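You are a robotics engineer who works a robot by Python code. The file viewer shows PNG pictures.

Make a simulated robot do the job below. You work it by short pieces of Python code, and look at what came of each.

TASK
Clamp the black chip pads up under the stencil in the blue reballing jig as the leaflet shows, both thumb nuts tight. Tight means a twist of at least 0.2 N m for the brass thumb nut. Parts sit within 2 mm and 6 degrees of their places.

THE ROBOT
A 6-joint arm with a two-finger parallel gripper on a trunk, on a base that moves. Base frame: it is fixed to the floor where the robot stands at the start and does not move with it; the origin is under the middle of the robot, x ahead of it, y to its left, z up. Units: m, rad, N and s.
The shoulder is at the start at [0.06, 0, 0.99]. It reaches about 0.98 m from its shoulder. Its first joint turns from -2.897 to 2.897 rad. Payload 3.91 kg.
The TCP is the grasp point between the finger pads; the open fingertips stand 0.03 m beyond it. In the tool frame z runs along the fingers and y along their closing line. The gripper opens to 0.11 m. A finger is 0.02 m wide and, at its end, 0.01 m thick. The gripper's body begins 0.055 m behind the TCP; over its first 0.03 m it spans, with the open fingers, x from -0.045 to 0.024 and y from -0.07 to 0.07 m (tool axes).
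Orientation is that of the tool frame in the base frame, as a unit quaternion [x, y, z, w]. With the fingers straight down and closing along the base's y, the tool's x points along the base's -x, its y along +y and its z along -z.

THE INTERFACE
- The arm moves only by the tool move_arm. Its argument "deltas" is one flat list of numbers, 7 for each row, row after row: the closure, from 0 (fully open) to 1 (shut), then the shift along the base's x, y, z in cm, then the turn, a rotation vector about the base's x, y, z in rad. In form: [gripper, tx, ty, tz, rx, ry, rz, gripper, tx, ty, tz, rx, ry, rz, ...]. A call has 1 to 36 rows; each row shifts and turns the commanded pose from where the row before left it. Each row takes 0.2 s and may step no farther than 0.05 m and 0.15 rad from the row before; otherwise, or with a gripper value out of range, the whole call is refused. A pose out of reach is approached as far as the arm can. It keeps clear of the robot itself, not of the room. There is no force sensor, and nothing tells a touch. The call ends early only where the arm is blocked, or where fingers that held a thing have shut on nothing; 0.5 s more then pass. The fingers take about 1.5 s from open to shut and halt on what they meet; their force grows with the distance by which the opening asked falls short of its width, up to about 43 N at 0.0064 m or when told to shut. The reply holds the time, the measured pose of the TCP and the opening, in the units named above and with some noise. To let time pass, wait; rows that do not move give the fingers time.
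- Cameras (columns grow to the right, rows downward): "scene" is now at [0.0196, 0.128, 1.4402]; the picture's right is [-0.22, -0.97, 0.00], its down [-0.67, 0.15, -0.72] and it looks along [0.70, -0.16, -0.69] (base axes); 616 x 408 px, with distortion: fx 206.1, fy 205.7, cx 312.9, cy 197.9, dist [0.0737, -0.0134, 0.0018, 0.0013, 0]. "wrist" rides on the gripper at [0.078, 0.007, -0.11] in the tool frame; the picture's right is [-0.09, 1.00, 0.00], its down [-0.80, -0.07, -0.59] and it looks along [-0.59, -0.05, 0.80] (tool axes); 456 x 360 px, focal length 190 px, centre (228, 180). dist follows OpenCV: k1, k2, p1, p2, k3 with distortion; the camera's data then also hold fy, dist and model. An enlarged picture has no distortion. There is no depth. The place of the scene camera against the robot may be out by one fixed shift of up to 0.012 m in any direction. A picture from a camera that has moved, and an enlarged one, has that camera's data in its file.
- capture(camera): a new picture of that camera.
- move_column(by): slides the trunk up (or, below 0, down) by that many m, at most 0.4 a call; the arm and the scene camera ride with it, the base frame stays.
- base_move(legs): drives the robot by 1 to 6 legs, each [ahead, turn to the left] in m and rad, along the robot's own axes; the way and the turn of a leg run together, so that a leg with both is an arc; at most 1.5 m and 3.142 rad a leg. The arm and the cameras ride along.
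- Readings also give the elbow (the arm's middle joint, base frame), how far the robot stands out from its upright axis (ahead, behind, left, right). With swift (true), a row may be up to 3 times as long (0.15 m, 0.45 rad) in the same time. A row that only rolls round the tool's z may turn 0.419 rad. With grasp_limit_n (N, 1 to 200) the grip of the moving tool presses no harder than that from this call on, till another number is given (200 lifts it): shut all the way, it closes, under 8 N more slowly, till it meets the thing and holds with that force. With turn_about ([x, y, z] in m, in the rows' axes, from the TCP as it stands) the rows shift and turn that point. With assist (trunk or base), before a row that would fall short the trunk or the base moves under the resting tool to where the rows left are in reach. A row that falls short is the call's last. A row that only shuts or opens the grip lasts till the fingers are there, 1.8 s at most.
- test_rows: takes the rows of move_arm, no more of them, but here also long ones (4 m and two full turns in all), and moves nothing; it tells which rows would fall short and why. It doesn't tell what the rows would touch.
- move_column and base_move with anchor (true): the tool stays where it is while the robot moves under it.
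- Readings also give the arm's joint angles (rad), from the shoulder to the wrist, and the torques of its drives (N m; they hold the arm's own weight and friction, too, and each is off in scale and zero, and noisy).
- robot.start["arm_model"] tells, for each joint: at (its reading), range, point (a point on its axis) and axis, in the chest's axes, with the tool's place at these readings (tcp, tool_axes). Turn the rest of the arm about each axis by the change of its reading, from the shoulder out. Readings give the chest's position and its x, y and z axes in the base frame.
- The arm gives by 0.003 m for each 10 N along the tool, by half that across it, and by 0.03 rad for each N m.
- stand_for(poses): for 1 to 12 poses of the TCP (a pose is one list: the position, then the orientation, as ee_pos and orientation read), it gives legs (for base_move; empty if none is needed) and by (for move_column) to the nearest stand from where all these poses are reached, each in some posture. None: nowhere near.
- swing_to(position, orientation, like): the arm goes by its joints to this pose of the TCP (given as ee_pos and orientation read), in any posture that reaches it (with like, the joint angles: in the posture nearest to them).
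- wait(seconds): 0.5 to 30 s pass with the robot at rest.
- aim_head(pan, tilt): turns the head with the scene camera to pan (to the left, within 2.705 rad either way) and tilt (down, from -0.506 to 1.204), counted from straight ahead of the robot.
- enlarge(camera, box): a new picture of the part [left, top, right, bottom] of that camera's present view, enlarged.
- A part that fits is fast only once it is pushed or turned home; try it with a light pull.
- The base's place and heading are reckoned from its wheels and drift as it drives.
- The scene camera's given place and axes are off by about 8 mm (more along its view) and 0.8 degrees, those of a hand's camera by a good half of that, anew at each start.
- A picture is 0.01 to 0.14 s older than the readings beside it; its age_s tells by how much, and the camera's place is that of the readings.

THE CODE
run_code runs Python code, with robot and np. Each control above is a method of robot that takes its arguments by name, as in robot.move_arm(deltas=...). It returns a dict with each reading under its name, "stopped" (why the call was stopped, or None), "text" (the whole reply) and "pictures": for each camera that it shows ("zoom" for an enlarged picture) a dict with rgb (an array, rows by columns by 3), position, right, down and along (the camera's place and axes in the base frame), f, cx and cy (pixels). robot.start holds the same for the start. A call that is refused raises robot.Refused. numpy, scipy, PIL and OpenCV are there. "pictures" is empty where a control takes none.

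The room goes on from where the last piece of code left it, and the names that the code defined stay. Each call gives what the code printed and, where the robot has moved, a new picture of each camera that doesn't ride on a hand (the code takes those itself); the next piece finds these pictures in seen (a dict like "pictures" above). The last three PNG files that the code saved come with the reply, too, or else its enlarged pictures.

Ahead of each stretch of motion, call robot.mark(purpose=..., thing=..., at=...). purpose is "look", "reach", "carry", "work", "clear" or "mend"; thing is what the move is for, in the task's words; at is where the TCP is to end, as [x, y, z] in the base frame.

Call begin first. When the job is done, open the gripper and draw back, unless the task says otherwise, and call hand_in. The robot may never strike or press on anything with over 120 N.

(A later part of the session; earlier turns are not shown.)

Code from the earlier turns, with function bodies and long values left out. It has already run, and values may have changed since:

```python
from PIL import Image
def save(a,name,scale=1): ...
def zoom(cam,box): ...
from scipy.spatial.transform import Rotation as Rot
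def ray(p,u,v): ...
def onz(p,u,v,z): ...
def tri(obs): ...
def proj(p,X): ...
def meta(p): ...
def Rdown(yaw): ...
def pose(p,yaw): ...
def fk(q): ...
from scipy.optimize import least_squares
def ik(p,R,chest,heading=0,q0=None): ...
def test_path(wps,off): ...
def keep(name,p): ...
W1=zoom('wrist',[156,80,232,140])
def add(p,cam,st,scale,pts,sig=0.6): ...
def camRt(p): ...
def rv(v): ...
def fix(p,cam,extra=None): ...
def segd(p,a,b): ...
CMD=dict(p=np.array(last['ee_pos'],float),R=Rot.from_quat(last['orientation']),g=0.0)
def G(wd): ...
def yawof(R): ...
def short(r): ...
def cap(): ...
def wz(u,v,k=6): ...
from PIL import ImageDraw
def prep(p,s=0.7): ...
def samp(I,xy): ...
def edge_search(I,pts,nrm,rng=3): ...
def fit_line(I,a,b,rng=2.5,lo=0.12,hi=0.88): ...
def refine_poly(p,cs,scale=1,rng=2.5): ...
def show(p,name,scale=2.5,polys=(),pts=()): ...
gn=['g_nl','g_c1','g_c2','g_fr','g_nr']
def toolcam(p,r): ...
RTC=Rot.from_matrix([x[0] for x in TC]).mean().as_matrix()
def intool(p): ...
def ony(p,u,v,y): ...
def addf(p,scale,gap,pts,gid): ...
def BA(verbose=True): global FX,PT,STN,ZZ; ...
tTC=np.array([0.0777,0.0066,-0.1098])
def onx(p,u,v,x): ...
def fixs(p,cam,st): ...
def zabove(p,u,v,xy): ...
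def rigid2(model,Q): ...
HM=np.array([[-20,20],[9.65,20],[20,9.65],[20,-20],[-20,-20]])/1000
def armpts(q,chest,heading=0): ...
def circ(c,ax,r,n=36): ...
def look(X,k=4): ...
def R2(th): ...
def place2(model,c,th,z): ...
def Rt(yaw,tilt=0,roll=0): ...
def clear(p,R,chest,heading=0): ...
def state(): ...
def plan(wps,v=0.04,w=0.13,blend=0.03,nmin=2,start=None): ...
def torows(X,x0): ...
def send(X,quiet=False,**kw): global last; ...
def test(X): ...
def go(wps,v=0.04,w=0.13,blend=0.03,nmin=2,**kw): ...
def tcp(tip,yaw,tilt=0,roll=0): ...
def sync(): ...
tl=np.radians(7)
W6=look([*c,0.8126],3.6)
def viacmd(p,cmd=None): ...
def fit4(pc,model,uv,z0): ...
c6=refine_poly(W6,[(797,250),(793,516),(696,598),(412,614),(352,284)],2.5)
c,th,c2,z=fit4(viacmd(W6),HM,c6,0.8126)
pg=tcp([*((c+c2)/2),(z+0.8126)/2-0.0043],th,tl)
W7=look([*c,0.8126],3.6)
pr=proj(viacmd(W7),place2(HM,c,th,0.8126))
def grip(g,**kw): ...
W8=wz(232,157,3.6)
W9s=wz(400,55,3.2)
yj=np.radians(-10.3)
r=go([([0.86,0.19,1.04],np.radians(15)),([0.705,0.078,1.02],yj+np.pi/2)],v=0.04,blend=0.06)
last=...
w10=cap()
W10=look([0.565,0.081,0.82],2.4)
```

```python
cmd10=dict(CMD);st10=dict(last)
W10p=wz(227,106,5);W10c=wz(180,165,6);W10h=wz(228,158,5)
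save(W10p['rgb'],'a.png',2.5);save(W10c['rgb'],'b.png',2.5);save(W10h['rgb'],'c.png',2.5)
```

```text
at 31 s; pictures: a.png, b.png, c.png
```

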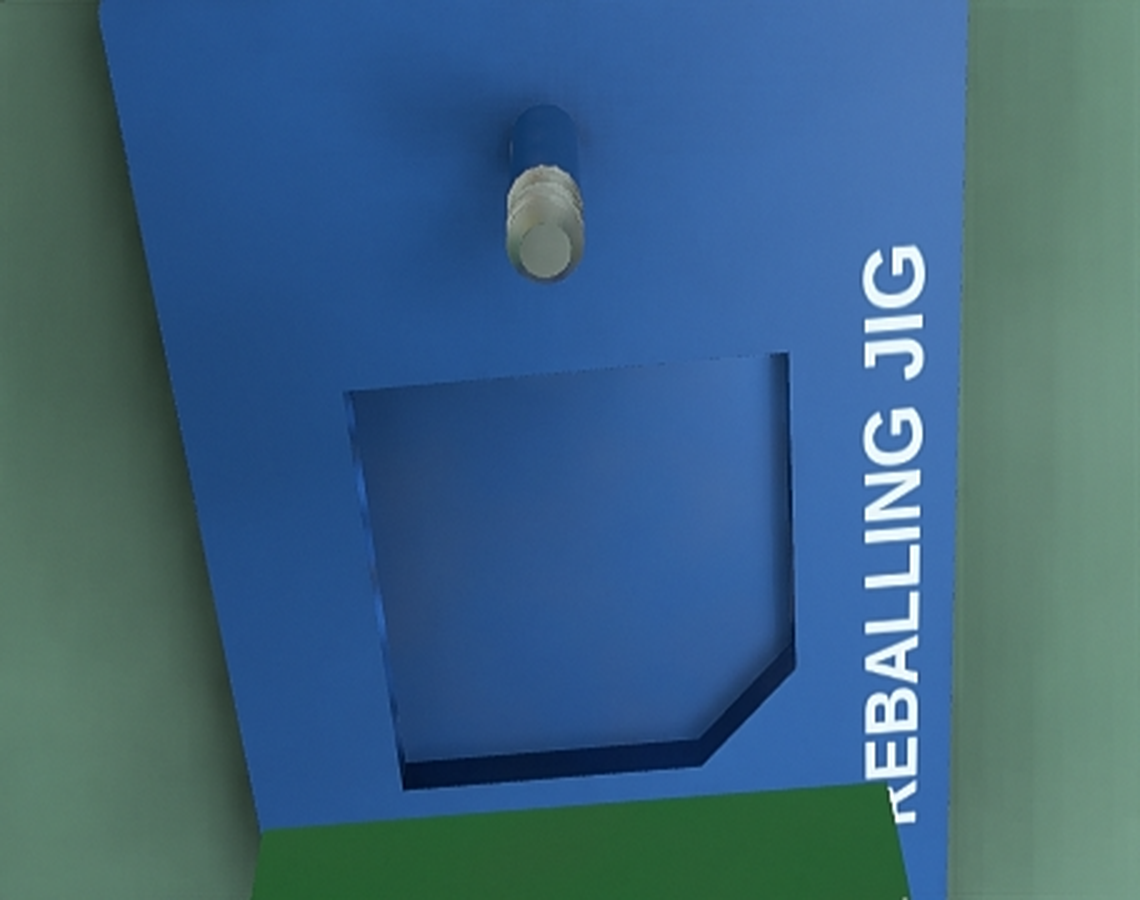

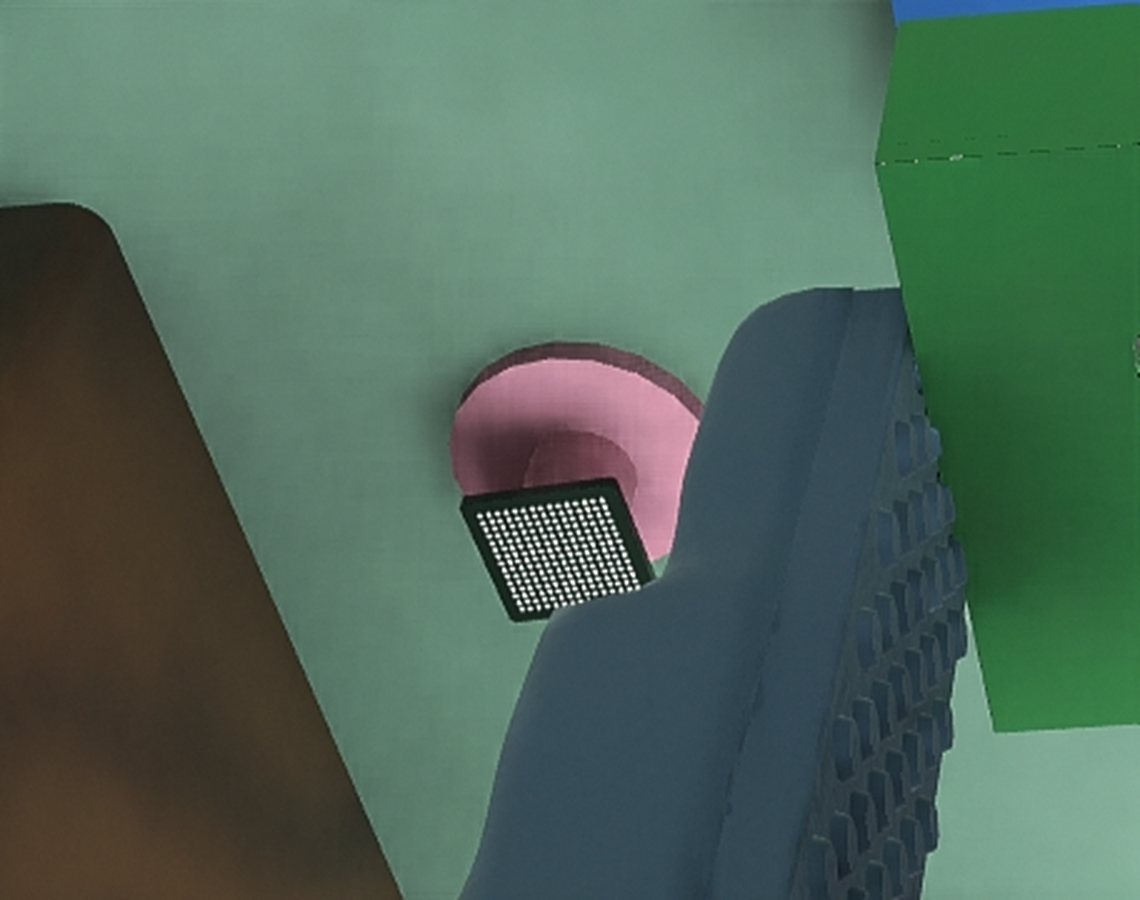

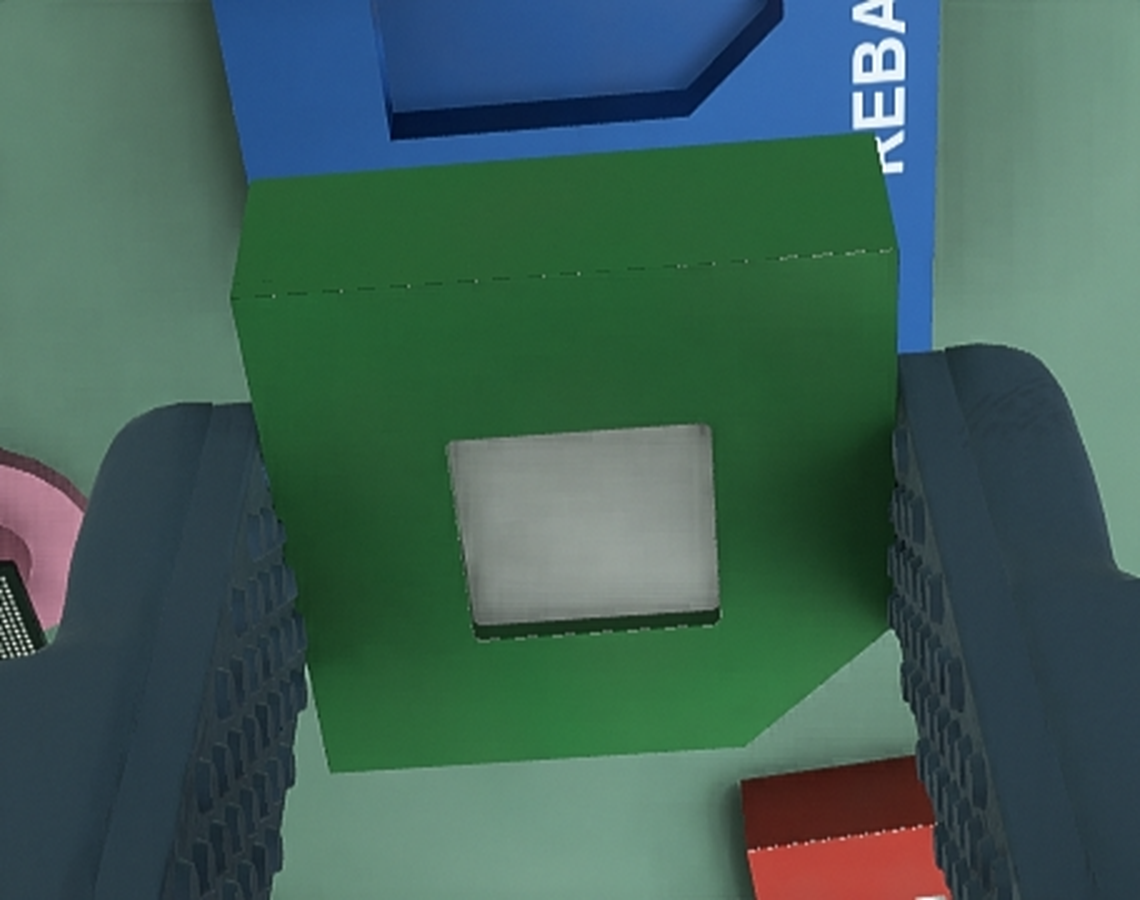

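```python
pk=['pk_farL','pk_ch2','pk_ch1','pk_nearR','pk_farR']
c10=refine_poly(W10p,[(402,790),(703,766),(796,666),(789,351),(342,391)],2.5,1.3);print(c10*2.5)
CUR=3
add(W10p,'w',10,1,dict(zip(pk,c10)),0.5);add(W10p,'w',10,2.5,dict(studR_top=(545.5,250.5)),0.5);add(W10,'w',10,2.5,dict(screwR=(545,50)),0.6)
add(W10c,'w',10,2.5,dict(chip_farR=(459.5,507),chip_farL=(512,622)),0.8)
BA(('pk','stud','chip','screw'))
def pnp(pc,model,uv,x0,free=(0,1,2,3,4,5),prior=None):
    x0=np.array(x0,float);free=list(free)
    def f(a):
        x=x0.copy();x[free]=a
        e=(proj(pc,Rot.from_euler('ZYX',x[3:]).apply(model)+x[:3])-uv).ravel()/0.4
        return e if prior is None else np.r_[e,(x-x0)[4:]/prior]
    s=least_squares(f,x0[free],x_scale=0.001);x=x0.copy();x[free]=s.x
    print('pnp',x[:3],np.degrees(x[3:]).round(2),'rms px %.2f'%(0.4*np.sqrt((s.fun**2).mean())));return x
ch=refine_poly(W10h,[(899,249),(893,628),(746,746),(330,773),(230,298)],2.5,1.5);print(ch*2.5)
H3=np.r_[np.c_[HM,np.zeros(5)],[[-0.02,0.02,-0.0134],[-0.02,-0.02,-0.0134]]]
uvh=np.r_[ch,np.array([(873,131),(250,181)])/2.5]
xh=pnp(viacmd(W10h),H3,uvh,[0.565,0.08,0.91,1.39,0,0]);xh=pnp(viacmd(W10h),H3[:5],uvh[:5],[0.565,0.08,0.91,1.39,0,0]);xh=pnp(viacmd(W10h),H3[:5],uvh[:5],[0.565,0.08,0.91,1.39,0,0],free=(0,1,2,3))
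print([zabove(viacmd(W10h),*uvh[5+i],place2(HM,xh,xh[3],0)[j])-place2(HM,xh,xh[3],xh[2])[j] for i,j in ((0,0),(1,4))])
Q=np.array([PT[n] for n in pk]);print(np.linalg.norm(Q-np.roll(Q,1,0),axis=1),np.linalg.norm(PT['studL_top']-PT['studR_top']),np.linalg.norm(PT['screwL']-PT['screwR']))
Q=np.array([PT[n] for n in gn]);print(np.linalg.norm(Q-np.roll(Q,1,0),axis=1))
print(CMD)
```

```text
[[402.9004 790.7398]
 [701.3117 766.6286]
 [796.3135 668.0887]
 [788.8002 351.7291]
 [342.9216 391.4829]]
rms 0.42642897970097493 cal {'s': array([-0.0012,  0.0083, -0.0004,  0.0053,  0.016 , -0.003 ]), 'w': array([ 0.003 ,  0.004 , -0.0027, -0.0009, -0.0052, -0.0004])} sd w [0.0017 0.0019 0.0016 0.0003 0.0006 0.0011] base [ 0.0003 -0.0013 -0.0001 -0.     -0.0002 -0.001   0.0006  0.0012 -0.0015 -0.      0.      0.    ] fing [-0.0004  0.0007  0.0001 -0.0001 -0.      0.0001]
bad []
z {'T': (0.7992, 0.0014), 'bar': (0.8152, 0.0013), 'box': (0.9044, 0.0013), 'chip': (0.8175, 0.0013), 'foot': (0.802, 0.0014), 'g': (0.8126, 0.0014), 'jig': (0.816, 0.0013), 'leaf_tr': (1.062, 0.0052), 'screw': (0.807, 0.0013), 'stud': (0.8439, 0.0013), 'tweet': (0.9046, 0.0021)}
chip_farL [0.6651 0.1564 0.8175]
chip_farR [0.6633 0.1406 0.8175]
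pk_ch1 [0.5457 0.0988 0.816 ]
pk_ch2 [0.5572 0.1069 0.816 ]
pk_farL [0.5875 0.1014 0.816 ]
pk_farR [0.5802 0.0613 0.816 ]
pk_nearR [0.5402 0.0685 0.816 ]
screwL [0.5756 0.1518 0.807 ]
screwR [0.5517 0.0182 0.807 ]
studL_top [0.5708 0.1243 0.8439]
studR_top [0.5566 0.0458 0.8439]
('s', 1) [ 0.0005  0.0002 -0.0002 -0.0001  0.0001 -0.0001]
('w', 0) [ 0.001  -0.0003 -0.0004 -0.      0.0002 -0.0001]
('w', 1) [ 0.0003  0.0003  0.0005  0.0001 -0.      0.0001]
('w', 2) [-0.0006  0.0007  0.0002 -0.0006 -0.0003 -0.0004]
('w', 3) [0.0002 0.0004 0.0006 0.0005 0.0001 0.0002]
('w', 10) [-0.0001  0.0002 -0.0005  0.0001 -0.      0.0003]
[[899.0991 248.7332]
 [891.6055 627.5956]
 [743.9895 746.9524]
 [329.8053 773.589 ]
 [230.09   299.0591]]
pnp [0.5637 0.0822 0.9145] [79.4  -0.1  -0.15] rms px 0.51
pnp [0.5637 0.0824 0.9144] [79.37 -0.16 -0.09] rms px 0.16
pnp [0.5637 0.0823 0.9144] [79.4  0.   0. ] rms px 0.20
[array([ 0.0001, -0.    , -0.014 ]), array([-0.    ,  0.    , -0.0136])]
[0.0407 0.0308 0.0141 0.0307 0.0407] 0.07971602004941862 0.13572259208832888
[0.0401 0.0296 0.0147 0.0298 0.04  ]
{'p': array([0.5633, 0.0797, 0.9395]), 'R': Rotation.from_matrix(array([[-1.,  0.,  0.],
                            [ 0.,  1.,  0.],
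                            [ 0.,  0., -1.]])), 'g': np.float64(1.0), 'yaw': np.float64(1.390732930917554), 'tilt': np.float64(0.12217304763960307), 'roll': np.float64(0.0)}
at 31 s; pictures: none, as the robot has not moved
```

```python
PKM=np.array([[20.38,20.38],[-10.4,20.38],[-20.38,10.4],[-20.38,-20.38],[20.38,-20.38]])/1000
pc=viacmd(W10p);cj,thj,cj2,zj=fit4(pc,PKM,c10,0.816)
def tojig(X): return (np.atleast_2d(X)[:,:2]-cj)@R2(thj)
print('stud',tojig(onz(pc,545.5/2.5,250.5/2.5,0.8439)))
def line_pts(p,a,b,scale=2.5,rng=2):
    L=fit_line(prep(p),np.array(a)/scale,np.array(b)/scale,rng,0,1);L=L/np.hypot(*L[:2])
    return [x-L[:2]*(L[:2]@x+L[2]) for x in (np.array(a)/scale,np.array(b)/scale)]
for p_,a,b in [(W10p,(103,30),(256,800)),(W10p,(968,20),(947,880)),(W10,(380,162),(735,125))]:
    print(tojig([onz(viacmd(p_),*x,0.816) for x in line_pts(p_,a,b)]).ravel())
off=xh[:3]-CMD['p'];dy=(thj+np.pi/2)-xh[3];off[:2]=R2(dy)@off[:2]
tgt=np.r_[cj,0.816+0.0138+0.005]-off;print(tgt,np.degrees(dy))
r=go([(tgt+[0,0,0.03],CMD['yaw']+dy),(tgt,)],v=0.025)
W11=wz(230,135,2.6);W11z=wz(228,152,4.6);save(W11['rgb'],'a.png',2.5);show(W11z,'b.png',2.5,[proj(viacmd(W11z),place2(PKM,cj,thj,0.816))])
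```

```text
at z0: c [0.5651 0.0867] yaw -10.37 scale 1.0011 | by scale: c [0.565  0.0866] z 0.8162 resid 0.00006
stud [[-0.0002 -0.04  ]]
[ 0.0358 -0.0514  0.0359  0.0202]
[-0.0358 -0.0461 -0.0358  0.0361]
[ 0.0292 -0.0558 -0.0308 -0.0558]
[0.5647 0.0841 0.8599] 0.23351790127676908
t=32.3 stop=None pos=[0.5641, 0.0854, 0.8592] cmd=[0.5647 0.0841 0.8599] ypr=[79.76 -6.68 -0.05] cmdyaw=79.92 gap=0.0395 q=[-0.15, 0.33, 0.0, 2.246, 0.218, 0.538, -1.428] tau=[0.34, -15.94, 0.1, -6.16, 0.05, -0.03, 0.08] chest=[0.1103, 0.0003, 0.99]
at 32 s; pictures: scene, a.png, b.png
```

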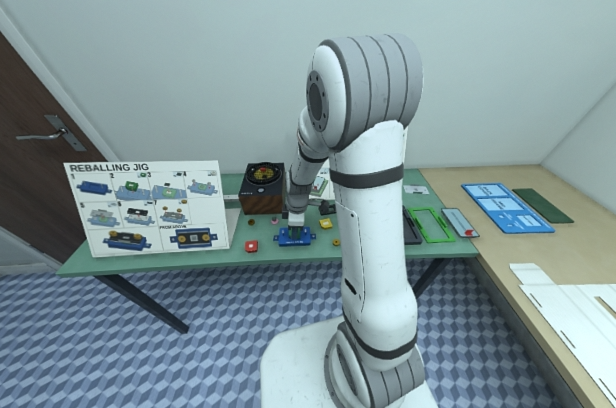

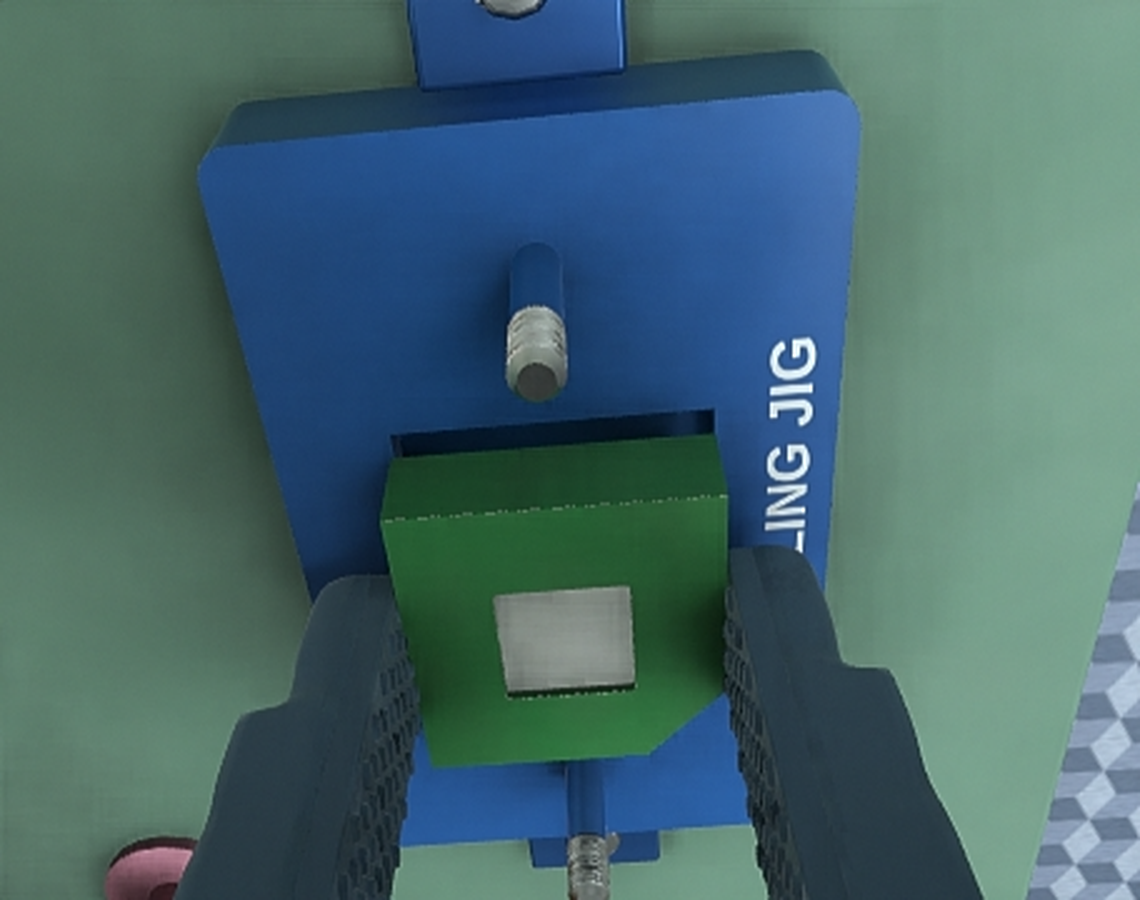

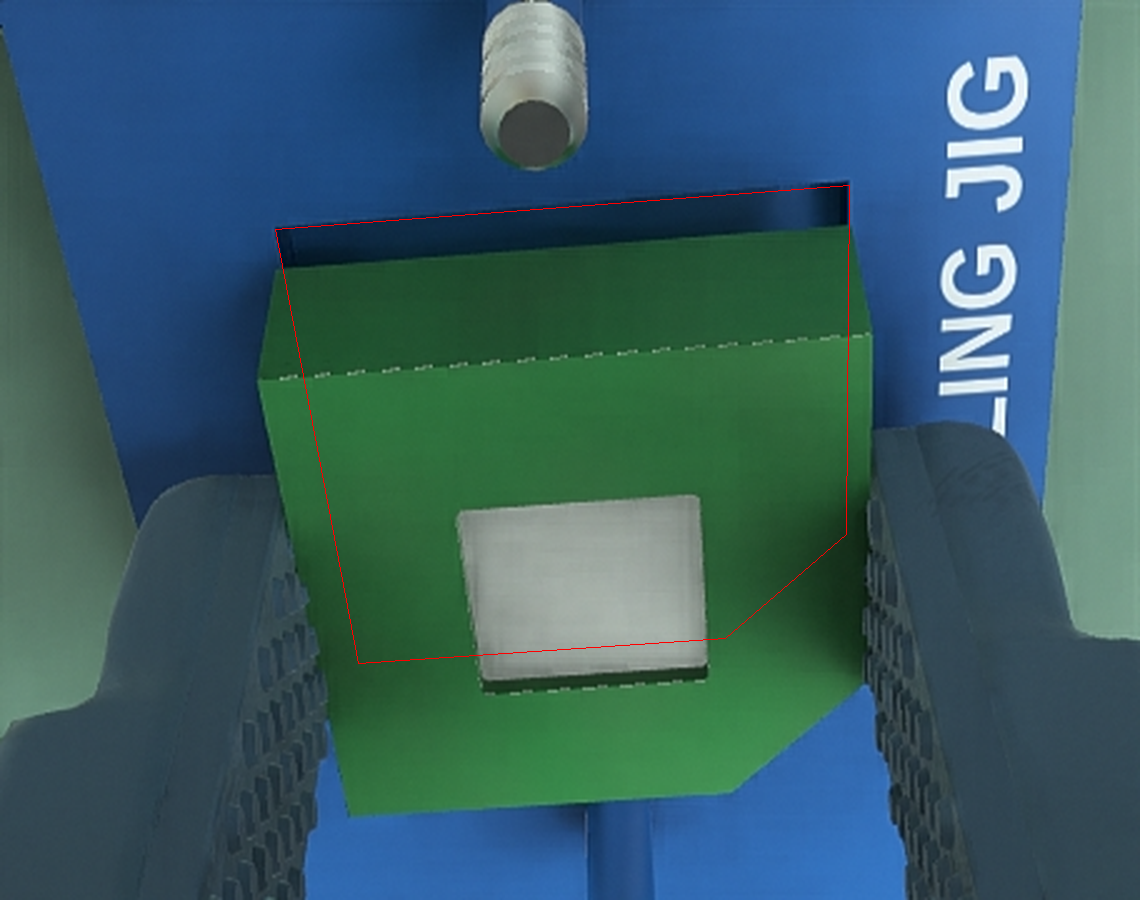

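```python
def seg(a,b,n=30): return np.linspace(np.array(a,float),np.array(b,float),n)/1000
def arc(c,r,a0=0,a1=360,n=40):
    t=np.radians(np.linspace(a0,a1,n));return (np.array(c,float)+r*np.c_[np.cos(t),np.sin(t),0*t])/1000
def xf(x,M): return Rot.from_euler('ZYX',x[3:6]).apply(M)+x[:3]
def edgefit(items,x0,free=(0,1,2,3,4,5),prior=0.004,rngs=(4,2,1.5),gmin=6,name='',zprior=None):
    x0=np.array(x0,float);x=x0.copy();free=list(free);Is={}
    for rng in rngs:
        D=[]
        for pc,M in items:
            I=Is.setdefault(id(pc['rgb']),None)
            if I is None: I=Is[id(pc['rgb'])]=prep(pc)
            Mx=M(x) if callable(M) else M
            uv=proj(pc,xf(x,Mx));t=np.gradient(uv,axis=0);t/=np.linalg.norm(t,axis=1,keepdims=True);n=np.c_[-t[:,1],t[:,0]]
            q,g=edge_search(I,uv,n,rng);h,w_=I.shape[:2]
            ok=(g>gmin)&(uv[:,0]>4)&(uv[:,1]>4)&(uv[:,0]<w_-4)&(uv[:,1]<h-4)
            D.append((pc,M,ok,q[ok],n[ok]))
        def res(xx): return [((proj(pc,xf(xx,(M(xx) if callable(M) else M)))[ok]-q)*n).sum(1) for pc,M,ok,q,n in D]
        def f(a):
            xx=x.copy();xx[free]=a
            return np.r_[np.concatenate(res(xx)),(xx-x0)[4:6]/prior*1.5,[0 if zprior is None else (xx[2]-x0[2])/zprior*1.5]]
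        s=least_squares(f,x[free],x_scale=0.001,loss='soft_l1',f_scale=0.5);x[free]=s.x
    print(name,x[:3].round(5).tolist(),np.degrees(x[3:6]).round(2),x[6:],'res',[(len(e),round(float(np.median(e)),2),round(float(np.std(e)),2)) for e in res(x) if len(e)])
    return x
def overlay(pc,name,sets,scale=2.5):
    im=Image.fromarray(pc['rgb']).resize((int(pc['rgb'].shape[1]*scale),int(pc['rgb'].shape[0]*scale)),Image.LANCZOS);d=ImageDraw.Draw(im)
    for i,(x,Ms) in enumerate(sets):
        for M in Ms: d.line([tuple(a) for a in proj(pc,xf(x,M(x) if callable(M) else M))*scale],fill=['red','yellow','cyan','magenta'][i%4],width=1)
    im.save(name)
A_=viacmd(W11);B_=viacmd(W11z);PW=20.46
items=[(A_,seg((36,-50,0),(36,5,0))),(A_,seg((-36,-50,0),(-36,5,0))),(A_,seg((-30,-56,0),(30,-56,0))),(A_,seg((-22,56,0),(-14,56,0),10)),(A_,seg((14,56,0),(30,56,0),15)),
(B_,seg((-19,-PW,0),(17,-PW,0))),(B_,seg((36,-34,0),(36,3,0))),(B_,seg((-36,-30,0),(-36,3,0)))]
xj=edgefit(items,[*cj,0.816,thj,0,0],name='jig')
xj4=edgefit(items,[*cj,0.816,thj,0,0],free=(0,1,2,3),name='jig4')
for p_,uv in((B_,(534,133.5)),): 
    o,d=ray(p_,uv[0]/2.5,uv[1]/2.5);Rj=Rot.from_euler('ZYX',xj[3:]);o=Rj.inv().apply(o-xj[:3]);d=Rj.inv().apply(d);print('stud at z28',o+d*(0.028-o[2])/d[2])
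def holder_edges(h=20.08,cc=9.7): return [seg((-h,-18,0),(-h,18,0)),seg((-18,h,0),(-10,h,0),12),seg((-18,-h,0),(-10,-h,0),12),seg((12,-h,0),(19,-h,0),10),seg((h,-18,0),(h,8,0)),seg((h-1,cc+1,0),(cc+1,h-1,0),12)]
hi=[(B_,M) for M in holder_edges()]
xh=edgefit(hi,[*(CMD['p']+off),thj+np.pi/2,0,0],name='holder')
def rel(xa,xb,M=(0,0,0)):
    Rb=Rot.from_euler('ZYX',xb[3:6]);return (Rb.inv().apply(xf(xa,np.array(M,float))-xb[:3])*1000).round(2),np.degrees((Rb.inv()*Rot.from_euler('ZYX',xa[3:6])).as_euler('ZYX')).round(2)
print('holder bottom in jig frame',rel(xh,xj,(0,0,-0.0138)),rel(xh,xj4,(0,0,-0.0138)))
overlay(B_,'a.png',[(xj,[m for _,m in items]),(xh,holder_edges()+[seg((-20.08,-20,-13.8),(-20.08,20,-13.8))])])
```

```text
jig [0.56509, 0.08688, 0.81547] [-10.14  -0.06   0.23] [] res [(30, 0.01, 0.08), (30, -0.01, 0.12), (30, -0.02, 0.1), (10, -0.01, 0.1), (15, 0.11, 0.08), (30, -0.0, 0.14), (30, 0.0, 0.08), (30, -0.03, 0.15)]
jig4 [0.56508, 0.08684, 0.81547] [-10.13   0.     0.  ] [] res [(30, 0.09, 0.13), (30, -0.08, 0.1), (30, -0.11, 0.1), (10, 0.44, 0.09), (15, 0.61, 0.08), (30, 0.0, 0.15), (30, 0.08, 0.11), (30, -0.12, 0.14)]
stud at z28 [-0.0001 -0.0401  0.028 ]
holder [0.56511, 0.08704, 0.83434] [79.7  -0.17  0.  ] [] res [(30, 0.1, 0.56), (12, 0.02, 0.23), (12, 0.01, 0.16), (10, 0.09, 0.2), (30, -0.14, 0.18), (12, 0.17, 0.09)]
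holder bottom in jig frame (array([0.  , 0.23, 5.07]), array([89.83,  0.07,  0.06])) (array([-0.01,  0.25,  5.08]), array([89.82, -0.17,  0.  ]))
at 32 s; pictures: a.png
```

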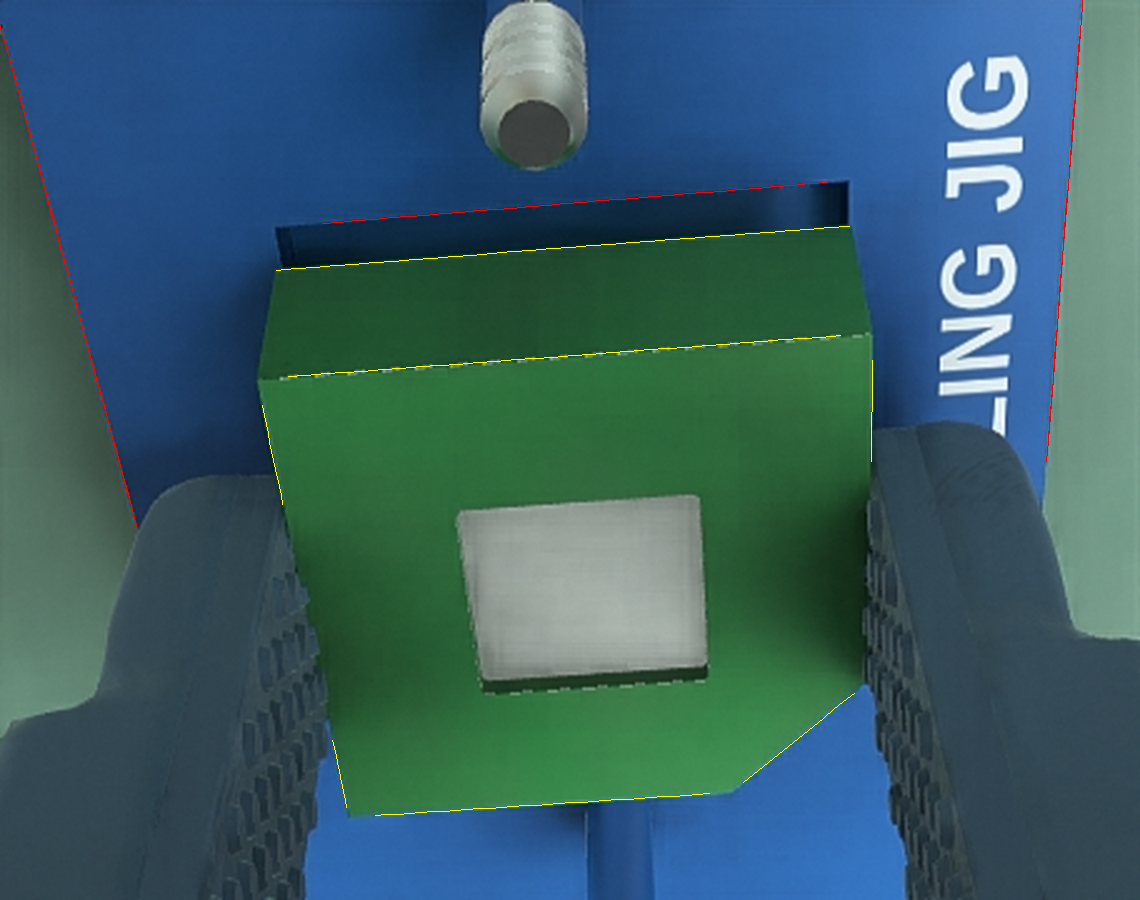

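```python
def jv(dx,dy,dz=0): return np.r_[R2(xj[3])@[dx,dy],dz]/1000
p=CMD['p']+jv(0,-0.2)
r=go([(p+[0,0,-0.003],CMD['yaw']+np.radians(0.17)),(p+[0,0,-0.0122],)],v=0.004,blend=0.002)
A_=viacmd(wz(230,135,2.6));B_=viacmd(wz(228,152,4.6))
def jigitems(A_,B_): return [(A_,seg((36,-50,0),(36,-10,0))),(A_,seg((-36,-50,0),(-36,-10,0))),(A_,seg((-30,-56,0),(30,-56,0))),(A_,seg((-22,56,0),(-14,56,0),10)),(A_,seg((14,56,0),(28,56,0),15)),(B_,seg((36,-34,0),(36,-8,0))),(B_,seg((-36,-30,0),(-36,-8,0)))]
xj=edgefit(jigitems(A_,B_),xj,name='jig',rngs=(8,3,1.5));xh=edgefit([(B_,M) for M in holder_edges()],xh+[0,0,-0.0122,0,0,0],name='holder')
print(rel(xh,xj,(0,0,-0.0138)))
overlay(A_,'a.png',[(xj,[m for _,m in jigitems(A_,B_)]),(xh,holder_edges())]);save(B_['rgb'],'b.png',2.5)
```

```text
t=33.6 stop=None pos=[0.5653, 0.0849, 0.8488] cmd=[0.5646 0.0839 0.8477] ypr=[80.24 -6.76  0.01] cmdyaw=80.09 gap=0.0395 q=[-0.15, 0.356, 0.0, 2.251, 0.232, 0.508, -1.452] tau=[0.3, -15.63, 0.06, -5.91, -0.04, -0.05, 0.07] chest=[0.1103, 0.0002, 0.99]
jig [0.56468, 0.0865, 0.81449] [-10.49  -0.08   0.22] [] res [(30, -0.0, 0.08), (30, 0.0, 0.12), (30, -0.01, 0.11), (10, -0.01, 0.1), (1, 0.04, 0.0), (23, 0.0, 0.1), (30, -0.02, 0.12)]
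holder [0.56508, 0.08686, 0.82212] [79.87 -0.18  0.01] [] res [(30, 0.02, 0.48), (12, 0.04, 0.2), (12, -0.0, 0.14), (10, 0.1, 0.09), (30, -0.06, 0.18), (12, 0.11, 0.08)]
(array([ 0.31,  0.44, -6.17]), array([90.36,  0.04,  0.09]))
at 34 s; pictures: scene, a.png, b.png
```

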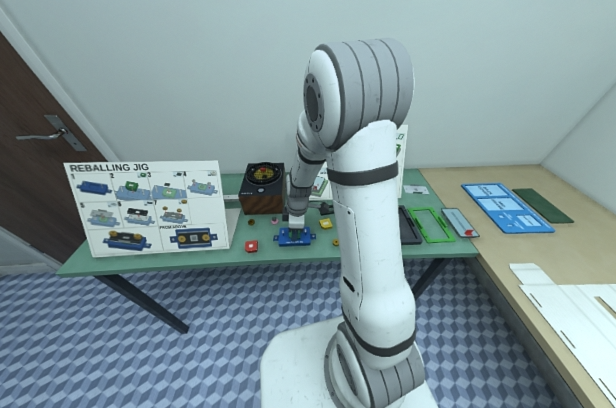

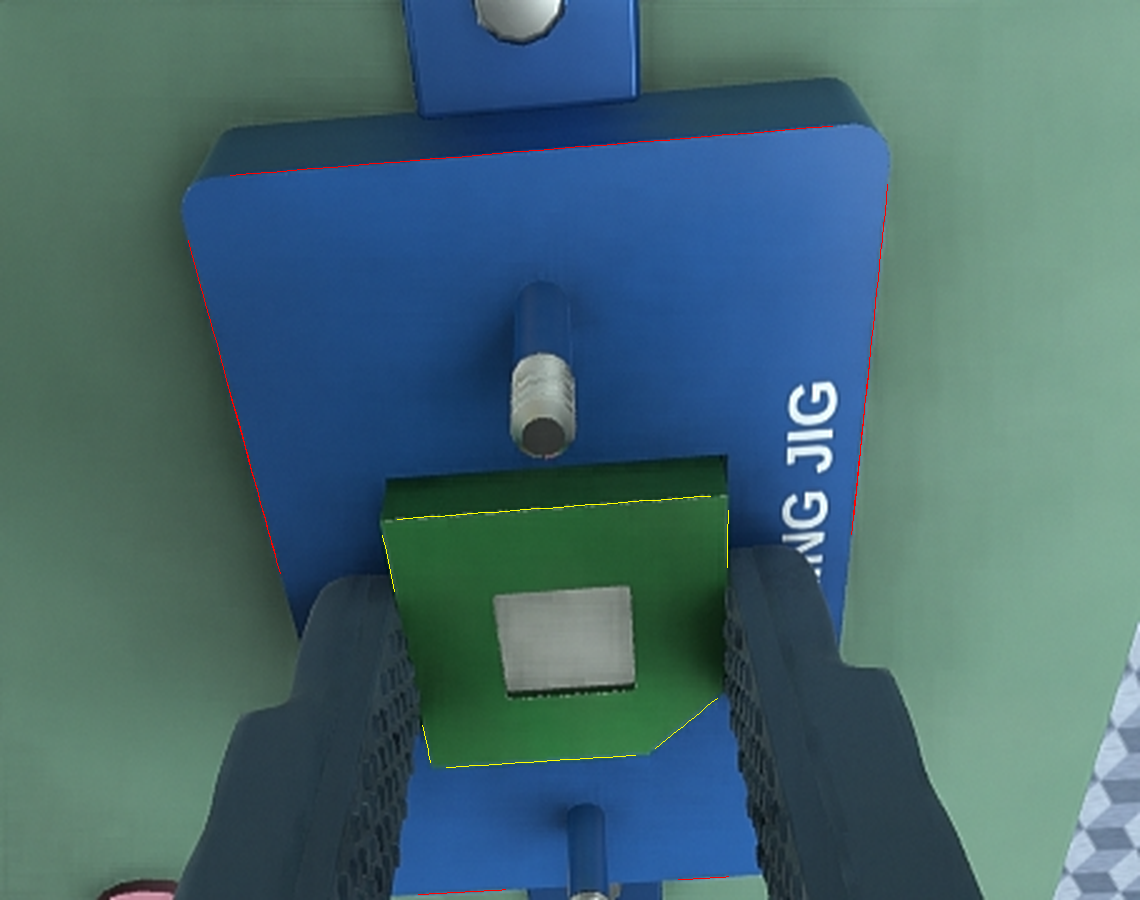

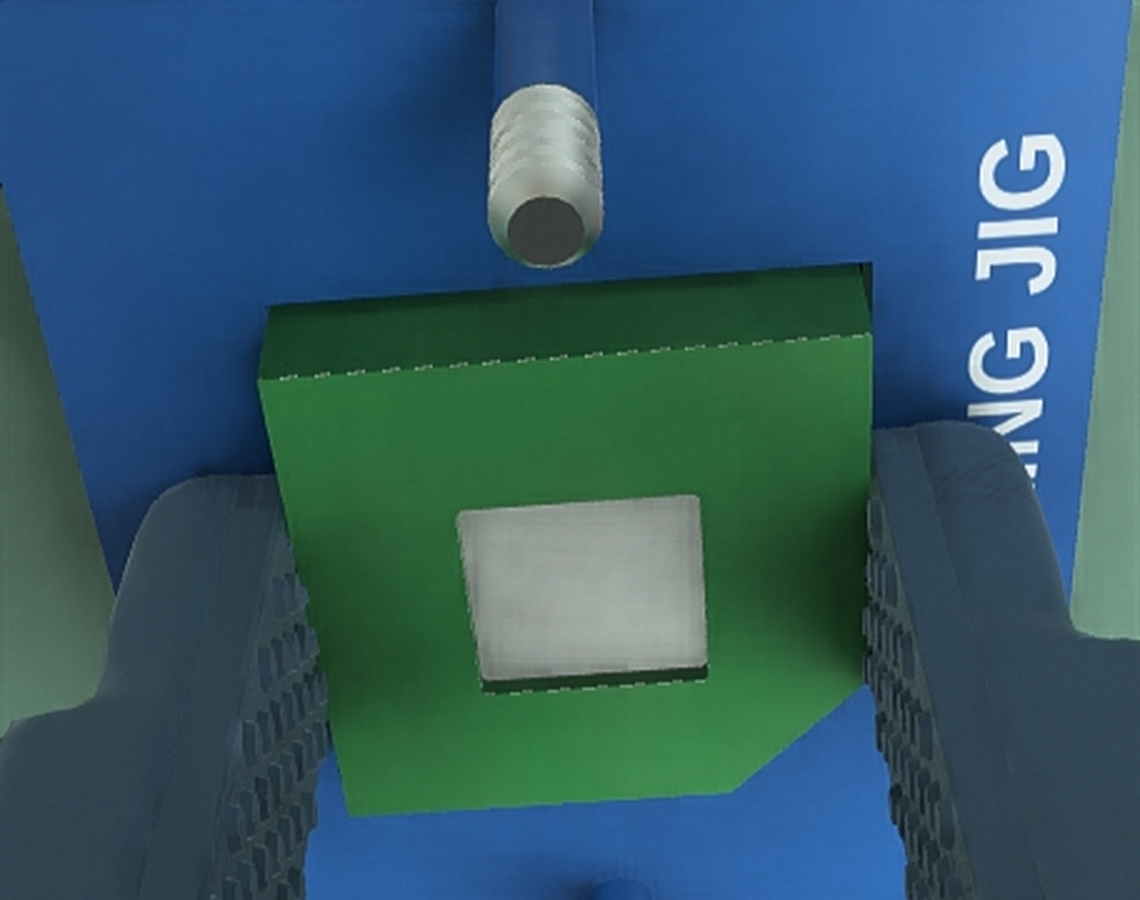

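```python
r=go([(CMD['p']+jv(-0.15,-0.2,-1.8),)],v=0.004)
A_=viacmd(wz(230,135,2.6));B_=viacmd(wz(228,152,4.6))
xj=edgefit(jigitems(A_,B_),xj,name='jig',rngs=(6,3,1.5));xh=edgefit([(B_,M) for M in holder_edges()],xh+[0,0,-0.0018,0,0,0],name='holder')
print(rel(xh,xj,(0,0,-0.0138)))
fc=fixs(W10c,'w',10);print([onz(fc,u/2.5,v/2.5,0.8175) for u,v in [(459.5,507),(512,622),(611,491)]], zabove(fc,464/2.5,495/2.5,PT['chip_farR']))
f1=fixs(W1,'w',1);cc=refine_poly(W1,[(799,695),(733,694),(733,631),(799,632)],2,1.5);Q=np.array([onz(f1,*a,0.8175) for a in cc]);print(Q)
print('box front',PT['box_nl'],PT['box_nr'])
```

```text
t=34.1 stop=None pos=[0.5653, 0.0849, 0.8486] cmd=[0.5644 0.0838 0.8459] ypr=[80.25 -6.77 -0.16] cmdyaw=80.09 gap=0.0395 q=[-0.15, 0.358, 0.0, 2.251, 0.234, 0.504, -1.454] tau=[0.26, -12.91, 0.08, -4.96, 0.02, -0.24, 0.03] chest=[0.11, 0.0002, 0.9901]
jig [0.56443, 0.08632, 0.81284] [-10.51  -0.09   0.2 ] [] res [(30, -0.03, 0.06), (30, 0.03, 0.13), (30, 0.02, 0.1), (10, -0.03, 0.09), (23, -0.02, 0.1), (30, 0.02, 0.12)]
holder [0.56489, 0.0867, 0.82031] [79.86 -0.2   0.01] [] res [(30, 0.02, 0.47), (12, 0.07, 0.22), (12, -0.0, 0.14), (10, 0.11, 0.08), (30, -0.05, 0.18), (12, 0.11, 0.08)]
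(array([ 0.38,  0.48, -6.34]), array([90.37,  0.  ,  0.1 ]))
[array([0.6633, 0.1408, 0.8175]), array([0.665 , 0.1562, 0.8175]), array([0.6481, 0.1429, 0.8175])] [0.6632 0.1407 0.8158]
[[0.6657 0.1554 0.8175]
 [0.6624 0.1398 0.8175]
 [0.6472 0.1413 0.8175]
 [0.6491 0.1571 0.8175]]
box front [0.7187 0.2641 0.9044] [0.6903 0.1077 0.9044]
at 34 s; pictures: scene, 137_zoom.png, 138_zoom.png
```

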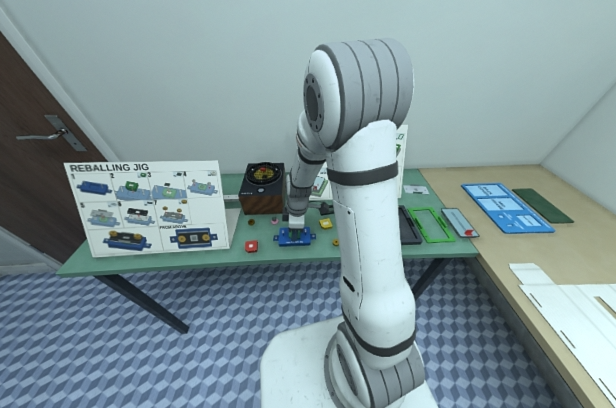

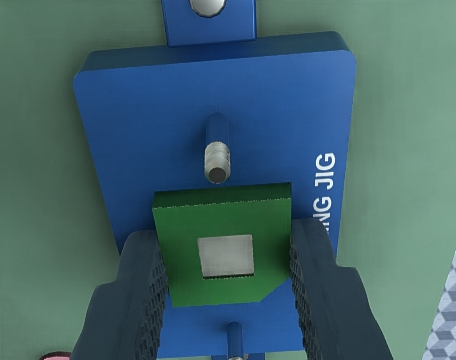

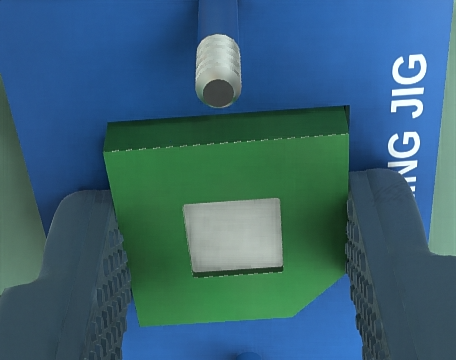

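```python
print('pocket depth',zabove(fixs(W10p,'w',10),407/2.5,762/2.5,PT['pk_farL'])-PT['pk_farL'])
S12=zoom('scene',[255,180,355,248]);fs=fix(S12,'s')
M=Rot.from_quat(last['orientation']).as_matrix();p=np.array(last['ee_pos'])
T=lambda L:proj(fs,np.array(L)@M.T+p)
show(S12,'a.png',2.2,[T([[-.045,.02,-.055],[-.045,-.02,-.055],[-.045,-.02,-.085],[-.045,.02,-.085]]),T([[.022,.0555,-.055],[-.022,.0555,-.055],[-.022,.0555,-.0735],[.022,.0555,-.0735]])])
S12b=zoom('scene',[270,190,320,230]);save(np.clip(255*(S12b['rgb']/255.)**0.6,0,255),'b.png',2.2)
```

```text
pocket depth [-0.0001  0.0001 -0.006 ]
at 34 s; pictures: a.png, b.png
```

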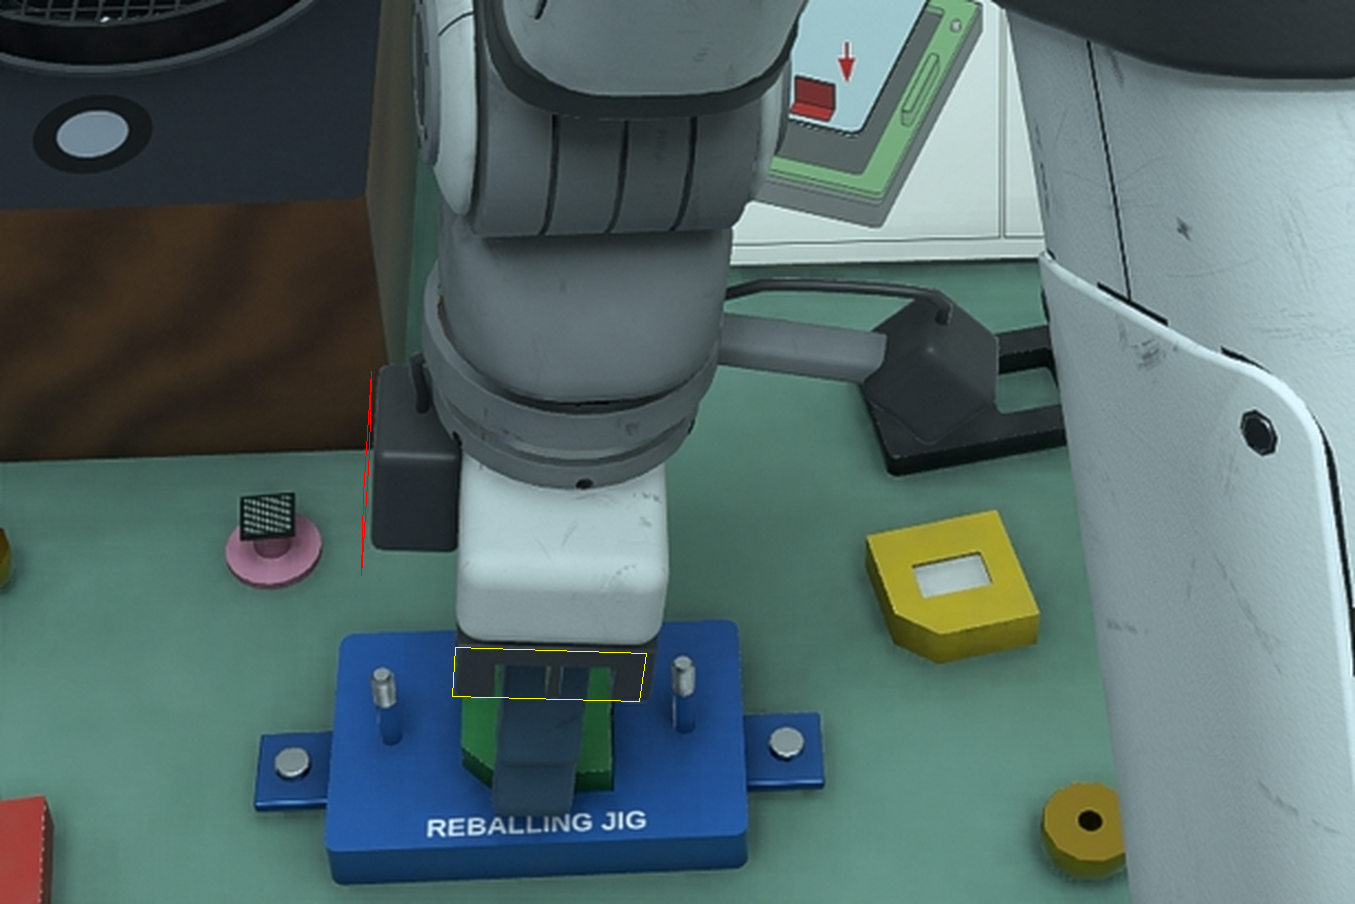

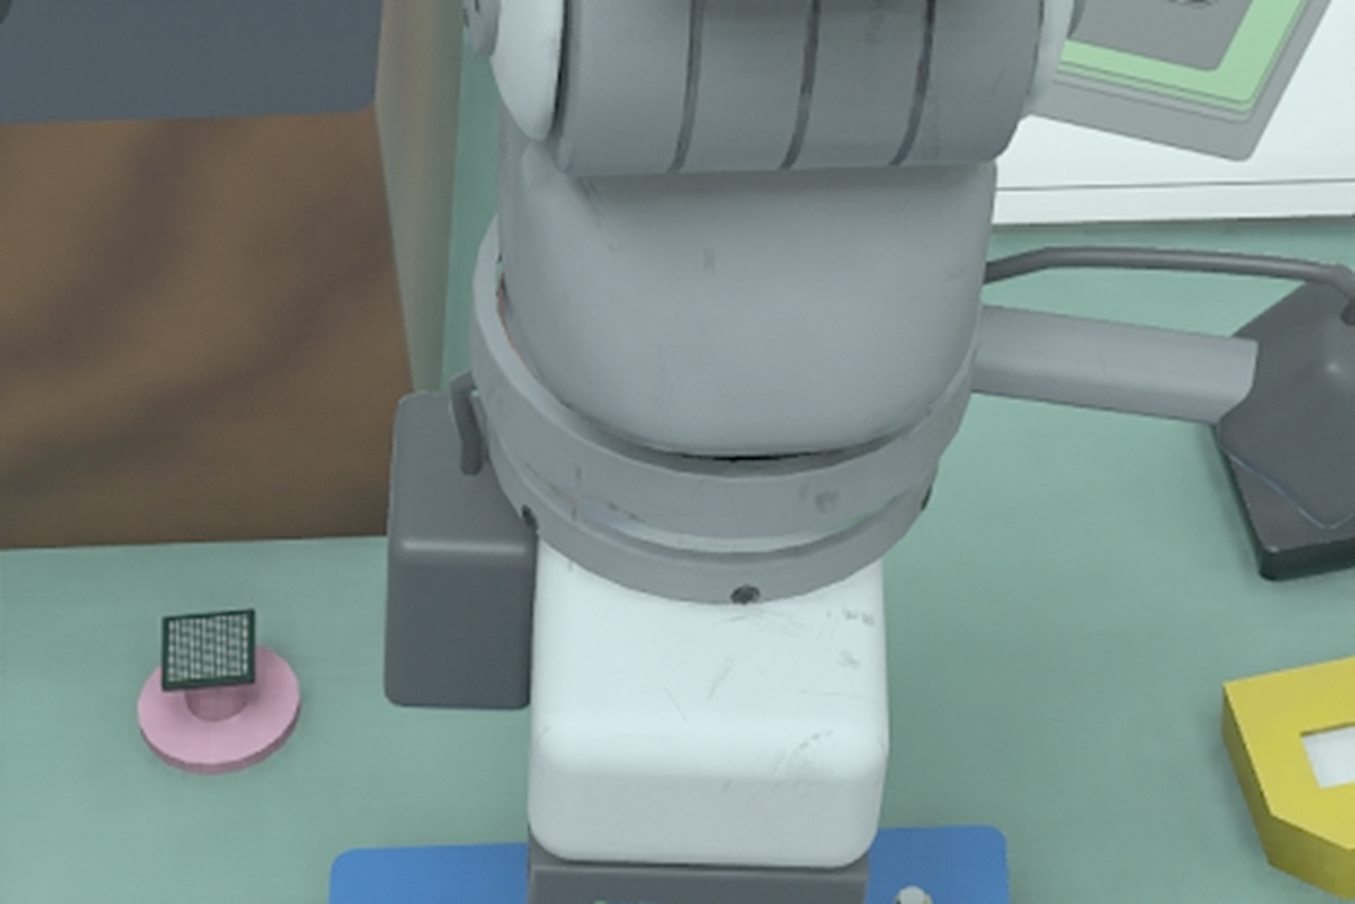

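```python
robot.mark(purpose='clear',thing='green chip holder',at=[0.565,0.084,0.89])
x=state();x[4]=G(0.047);x2=x.copy();x2[2]+=0.001
r=send([x],quiet=True)
ych=np.radians(-7.0);cch=np.array([0.6564,0.1495])
pch=np.r_[cch-0.0075*R2(ych)[:,0],0.8465]
robot.mark(purpose='reach',thing='black chip',at=[float(a) for a in pch])
r=go([(CMD['p']+[0,0,0.042],),([0.615,0.125,0.915],np.radians(10),G(0.035),0),(pch+[0,0,0.05],ych,G(0.03),0),(pch+[0,0,0.022],)],v=0.03,blend=0.015)
cmd13=dict(CMD);w13=cap();save(w13['rgb'],'a.png',2.5)
W13=look([*cch,0.8175],6);save(W13['rgb'],'b.png',2.5)
S13=zoom('scene',[245,180,325,250]);save(S13['rgb'],'c.png',2.2)
```

```text
t=38.7 stop=None pos=[0.6489, 0.1519, 0.8695] cmd=[0.649  0.1504 0.8685] ypr=[-6.77  0.11 -0.12] cmdyaw=-7.00 gap=0.0293 q=[-0.302, 0.501, 0.0, 1.904, -0.002, 0.738, 0.424] tau=[0.18, -20.62, 0.22, -7.25, -0.06, 0.02, 0.04] chest=[0.1104, 0.0003, 0.99]
at 39 s; pictures: scene, a.png, b.png, c.png
```

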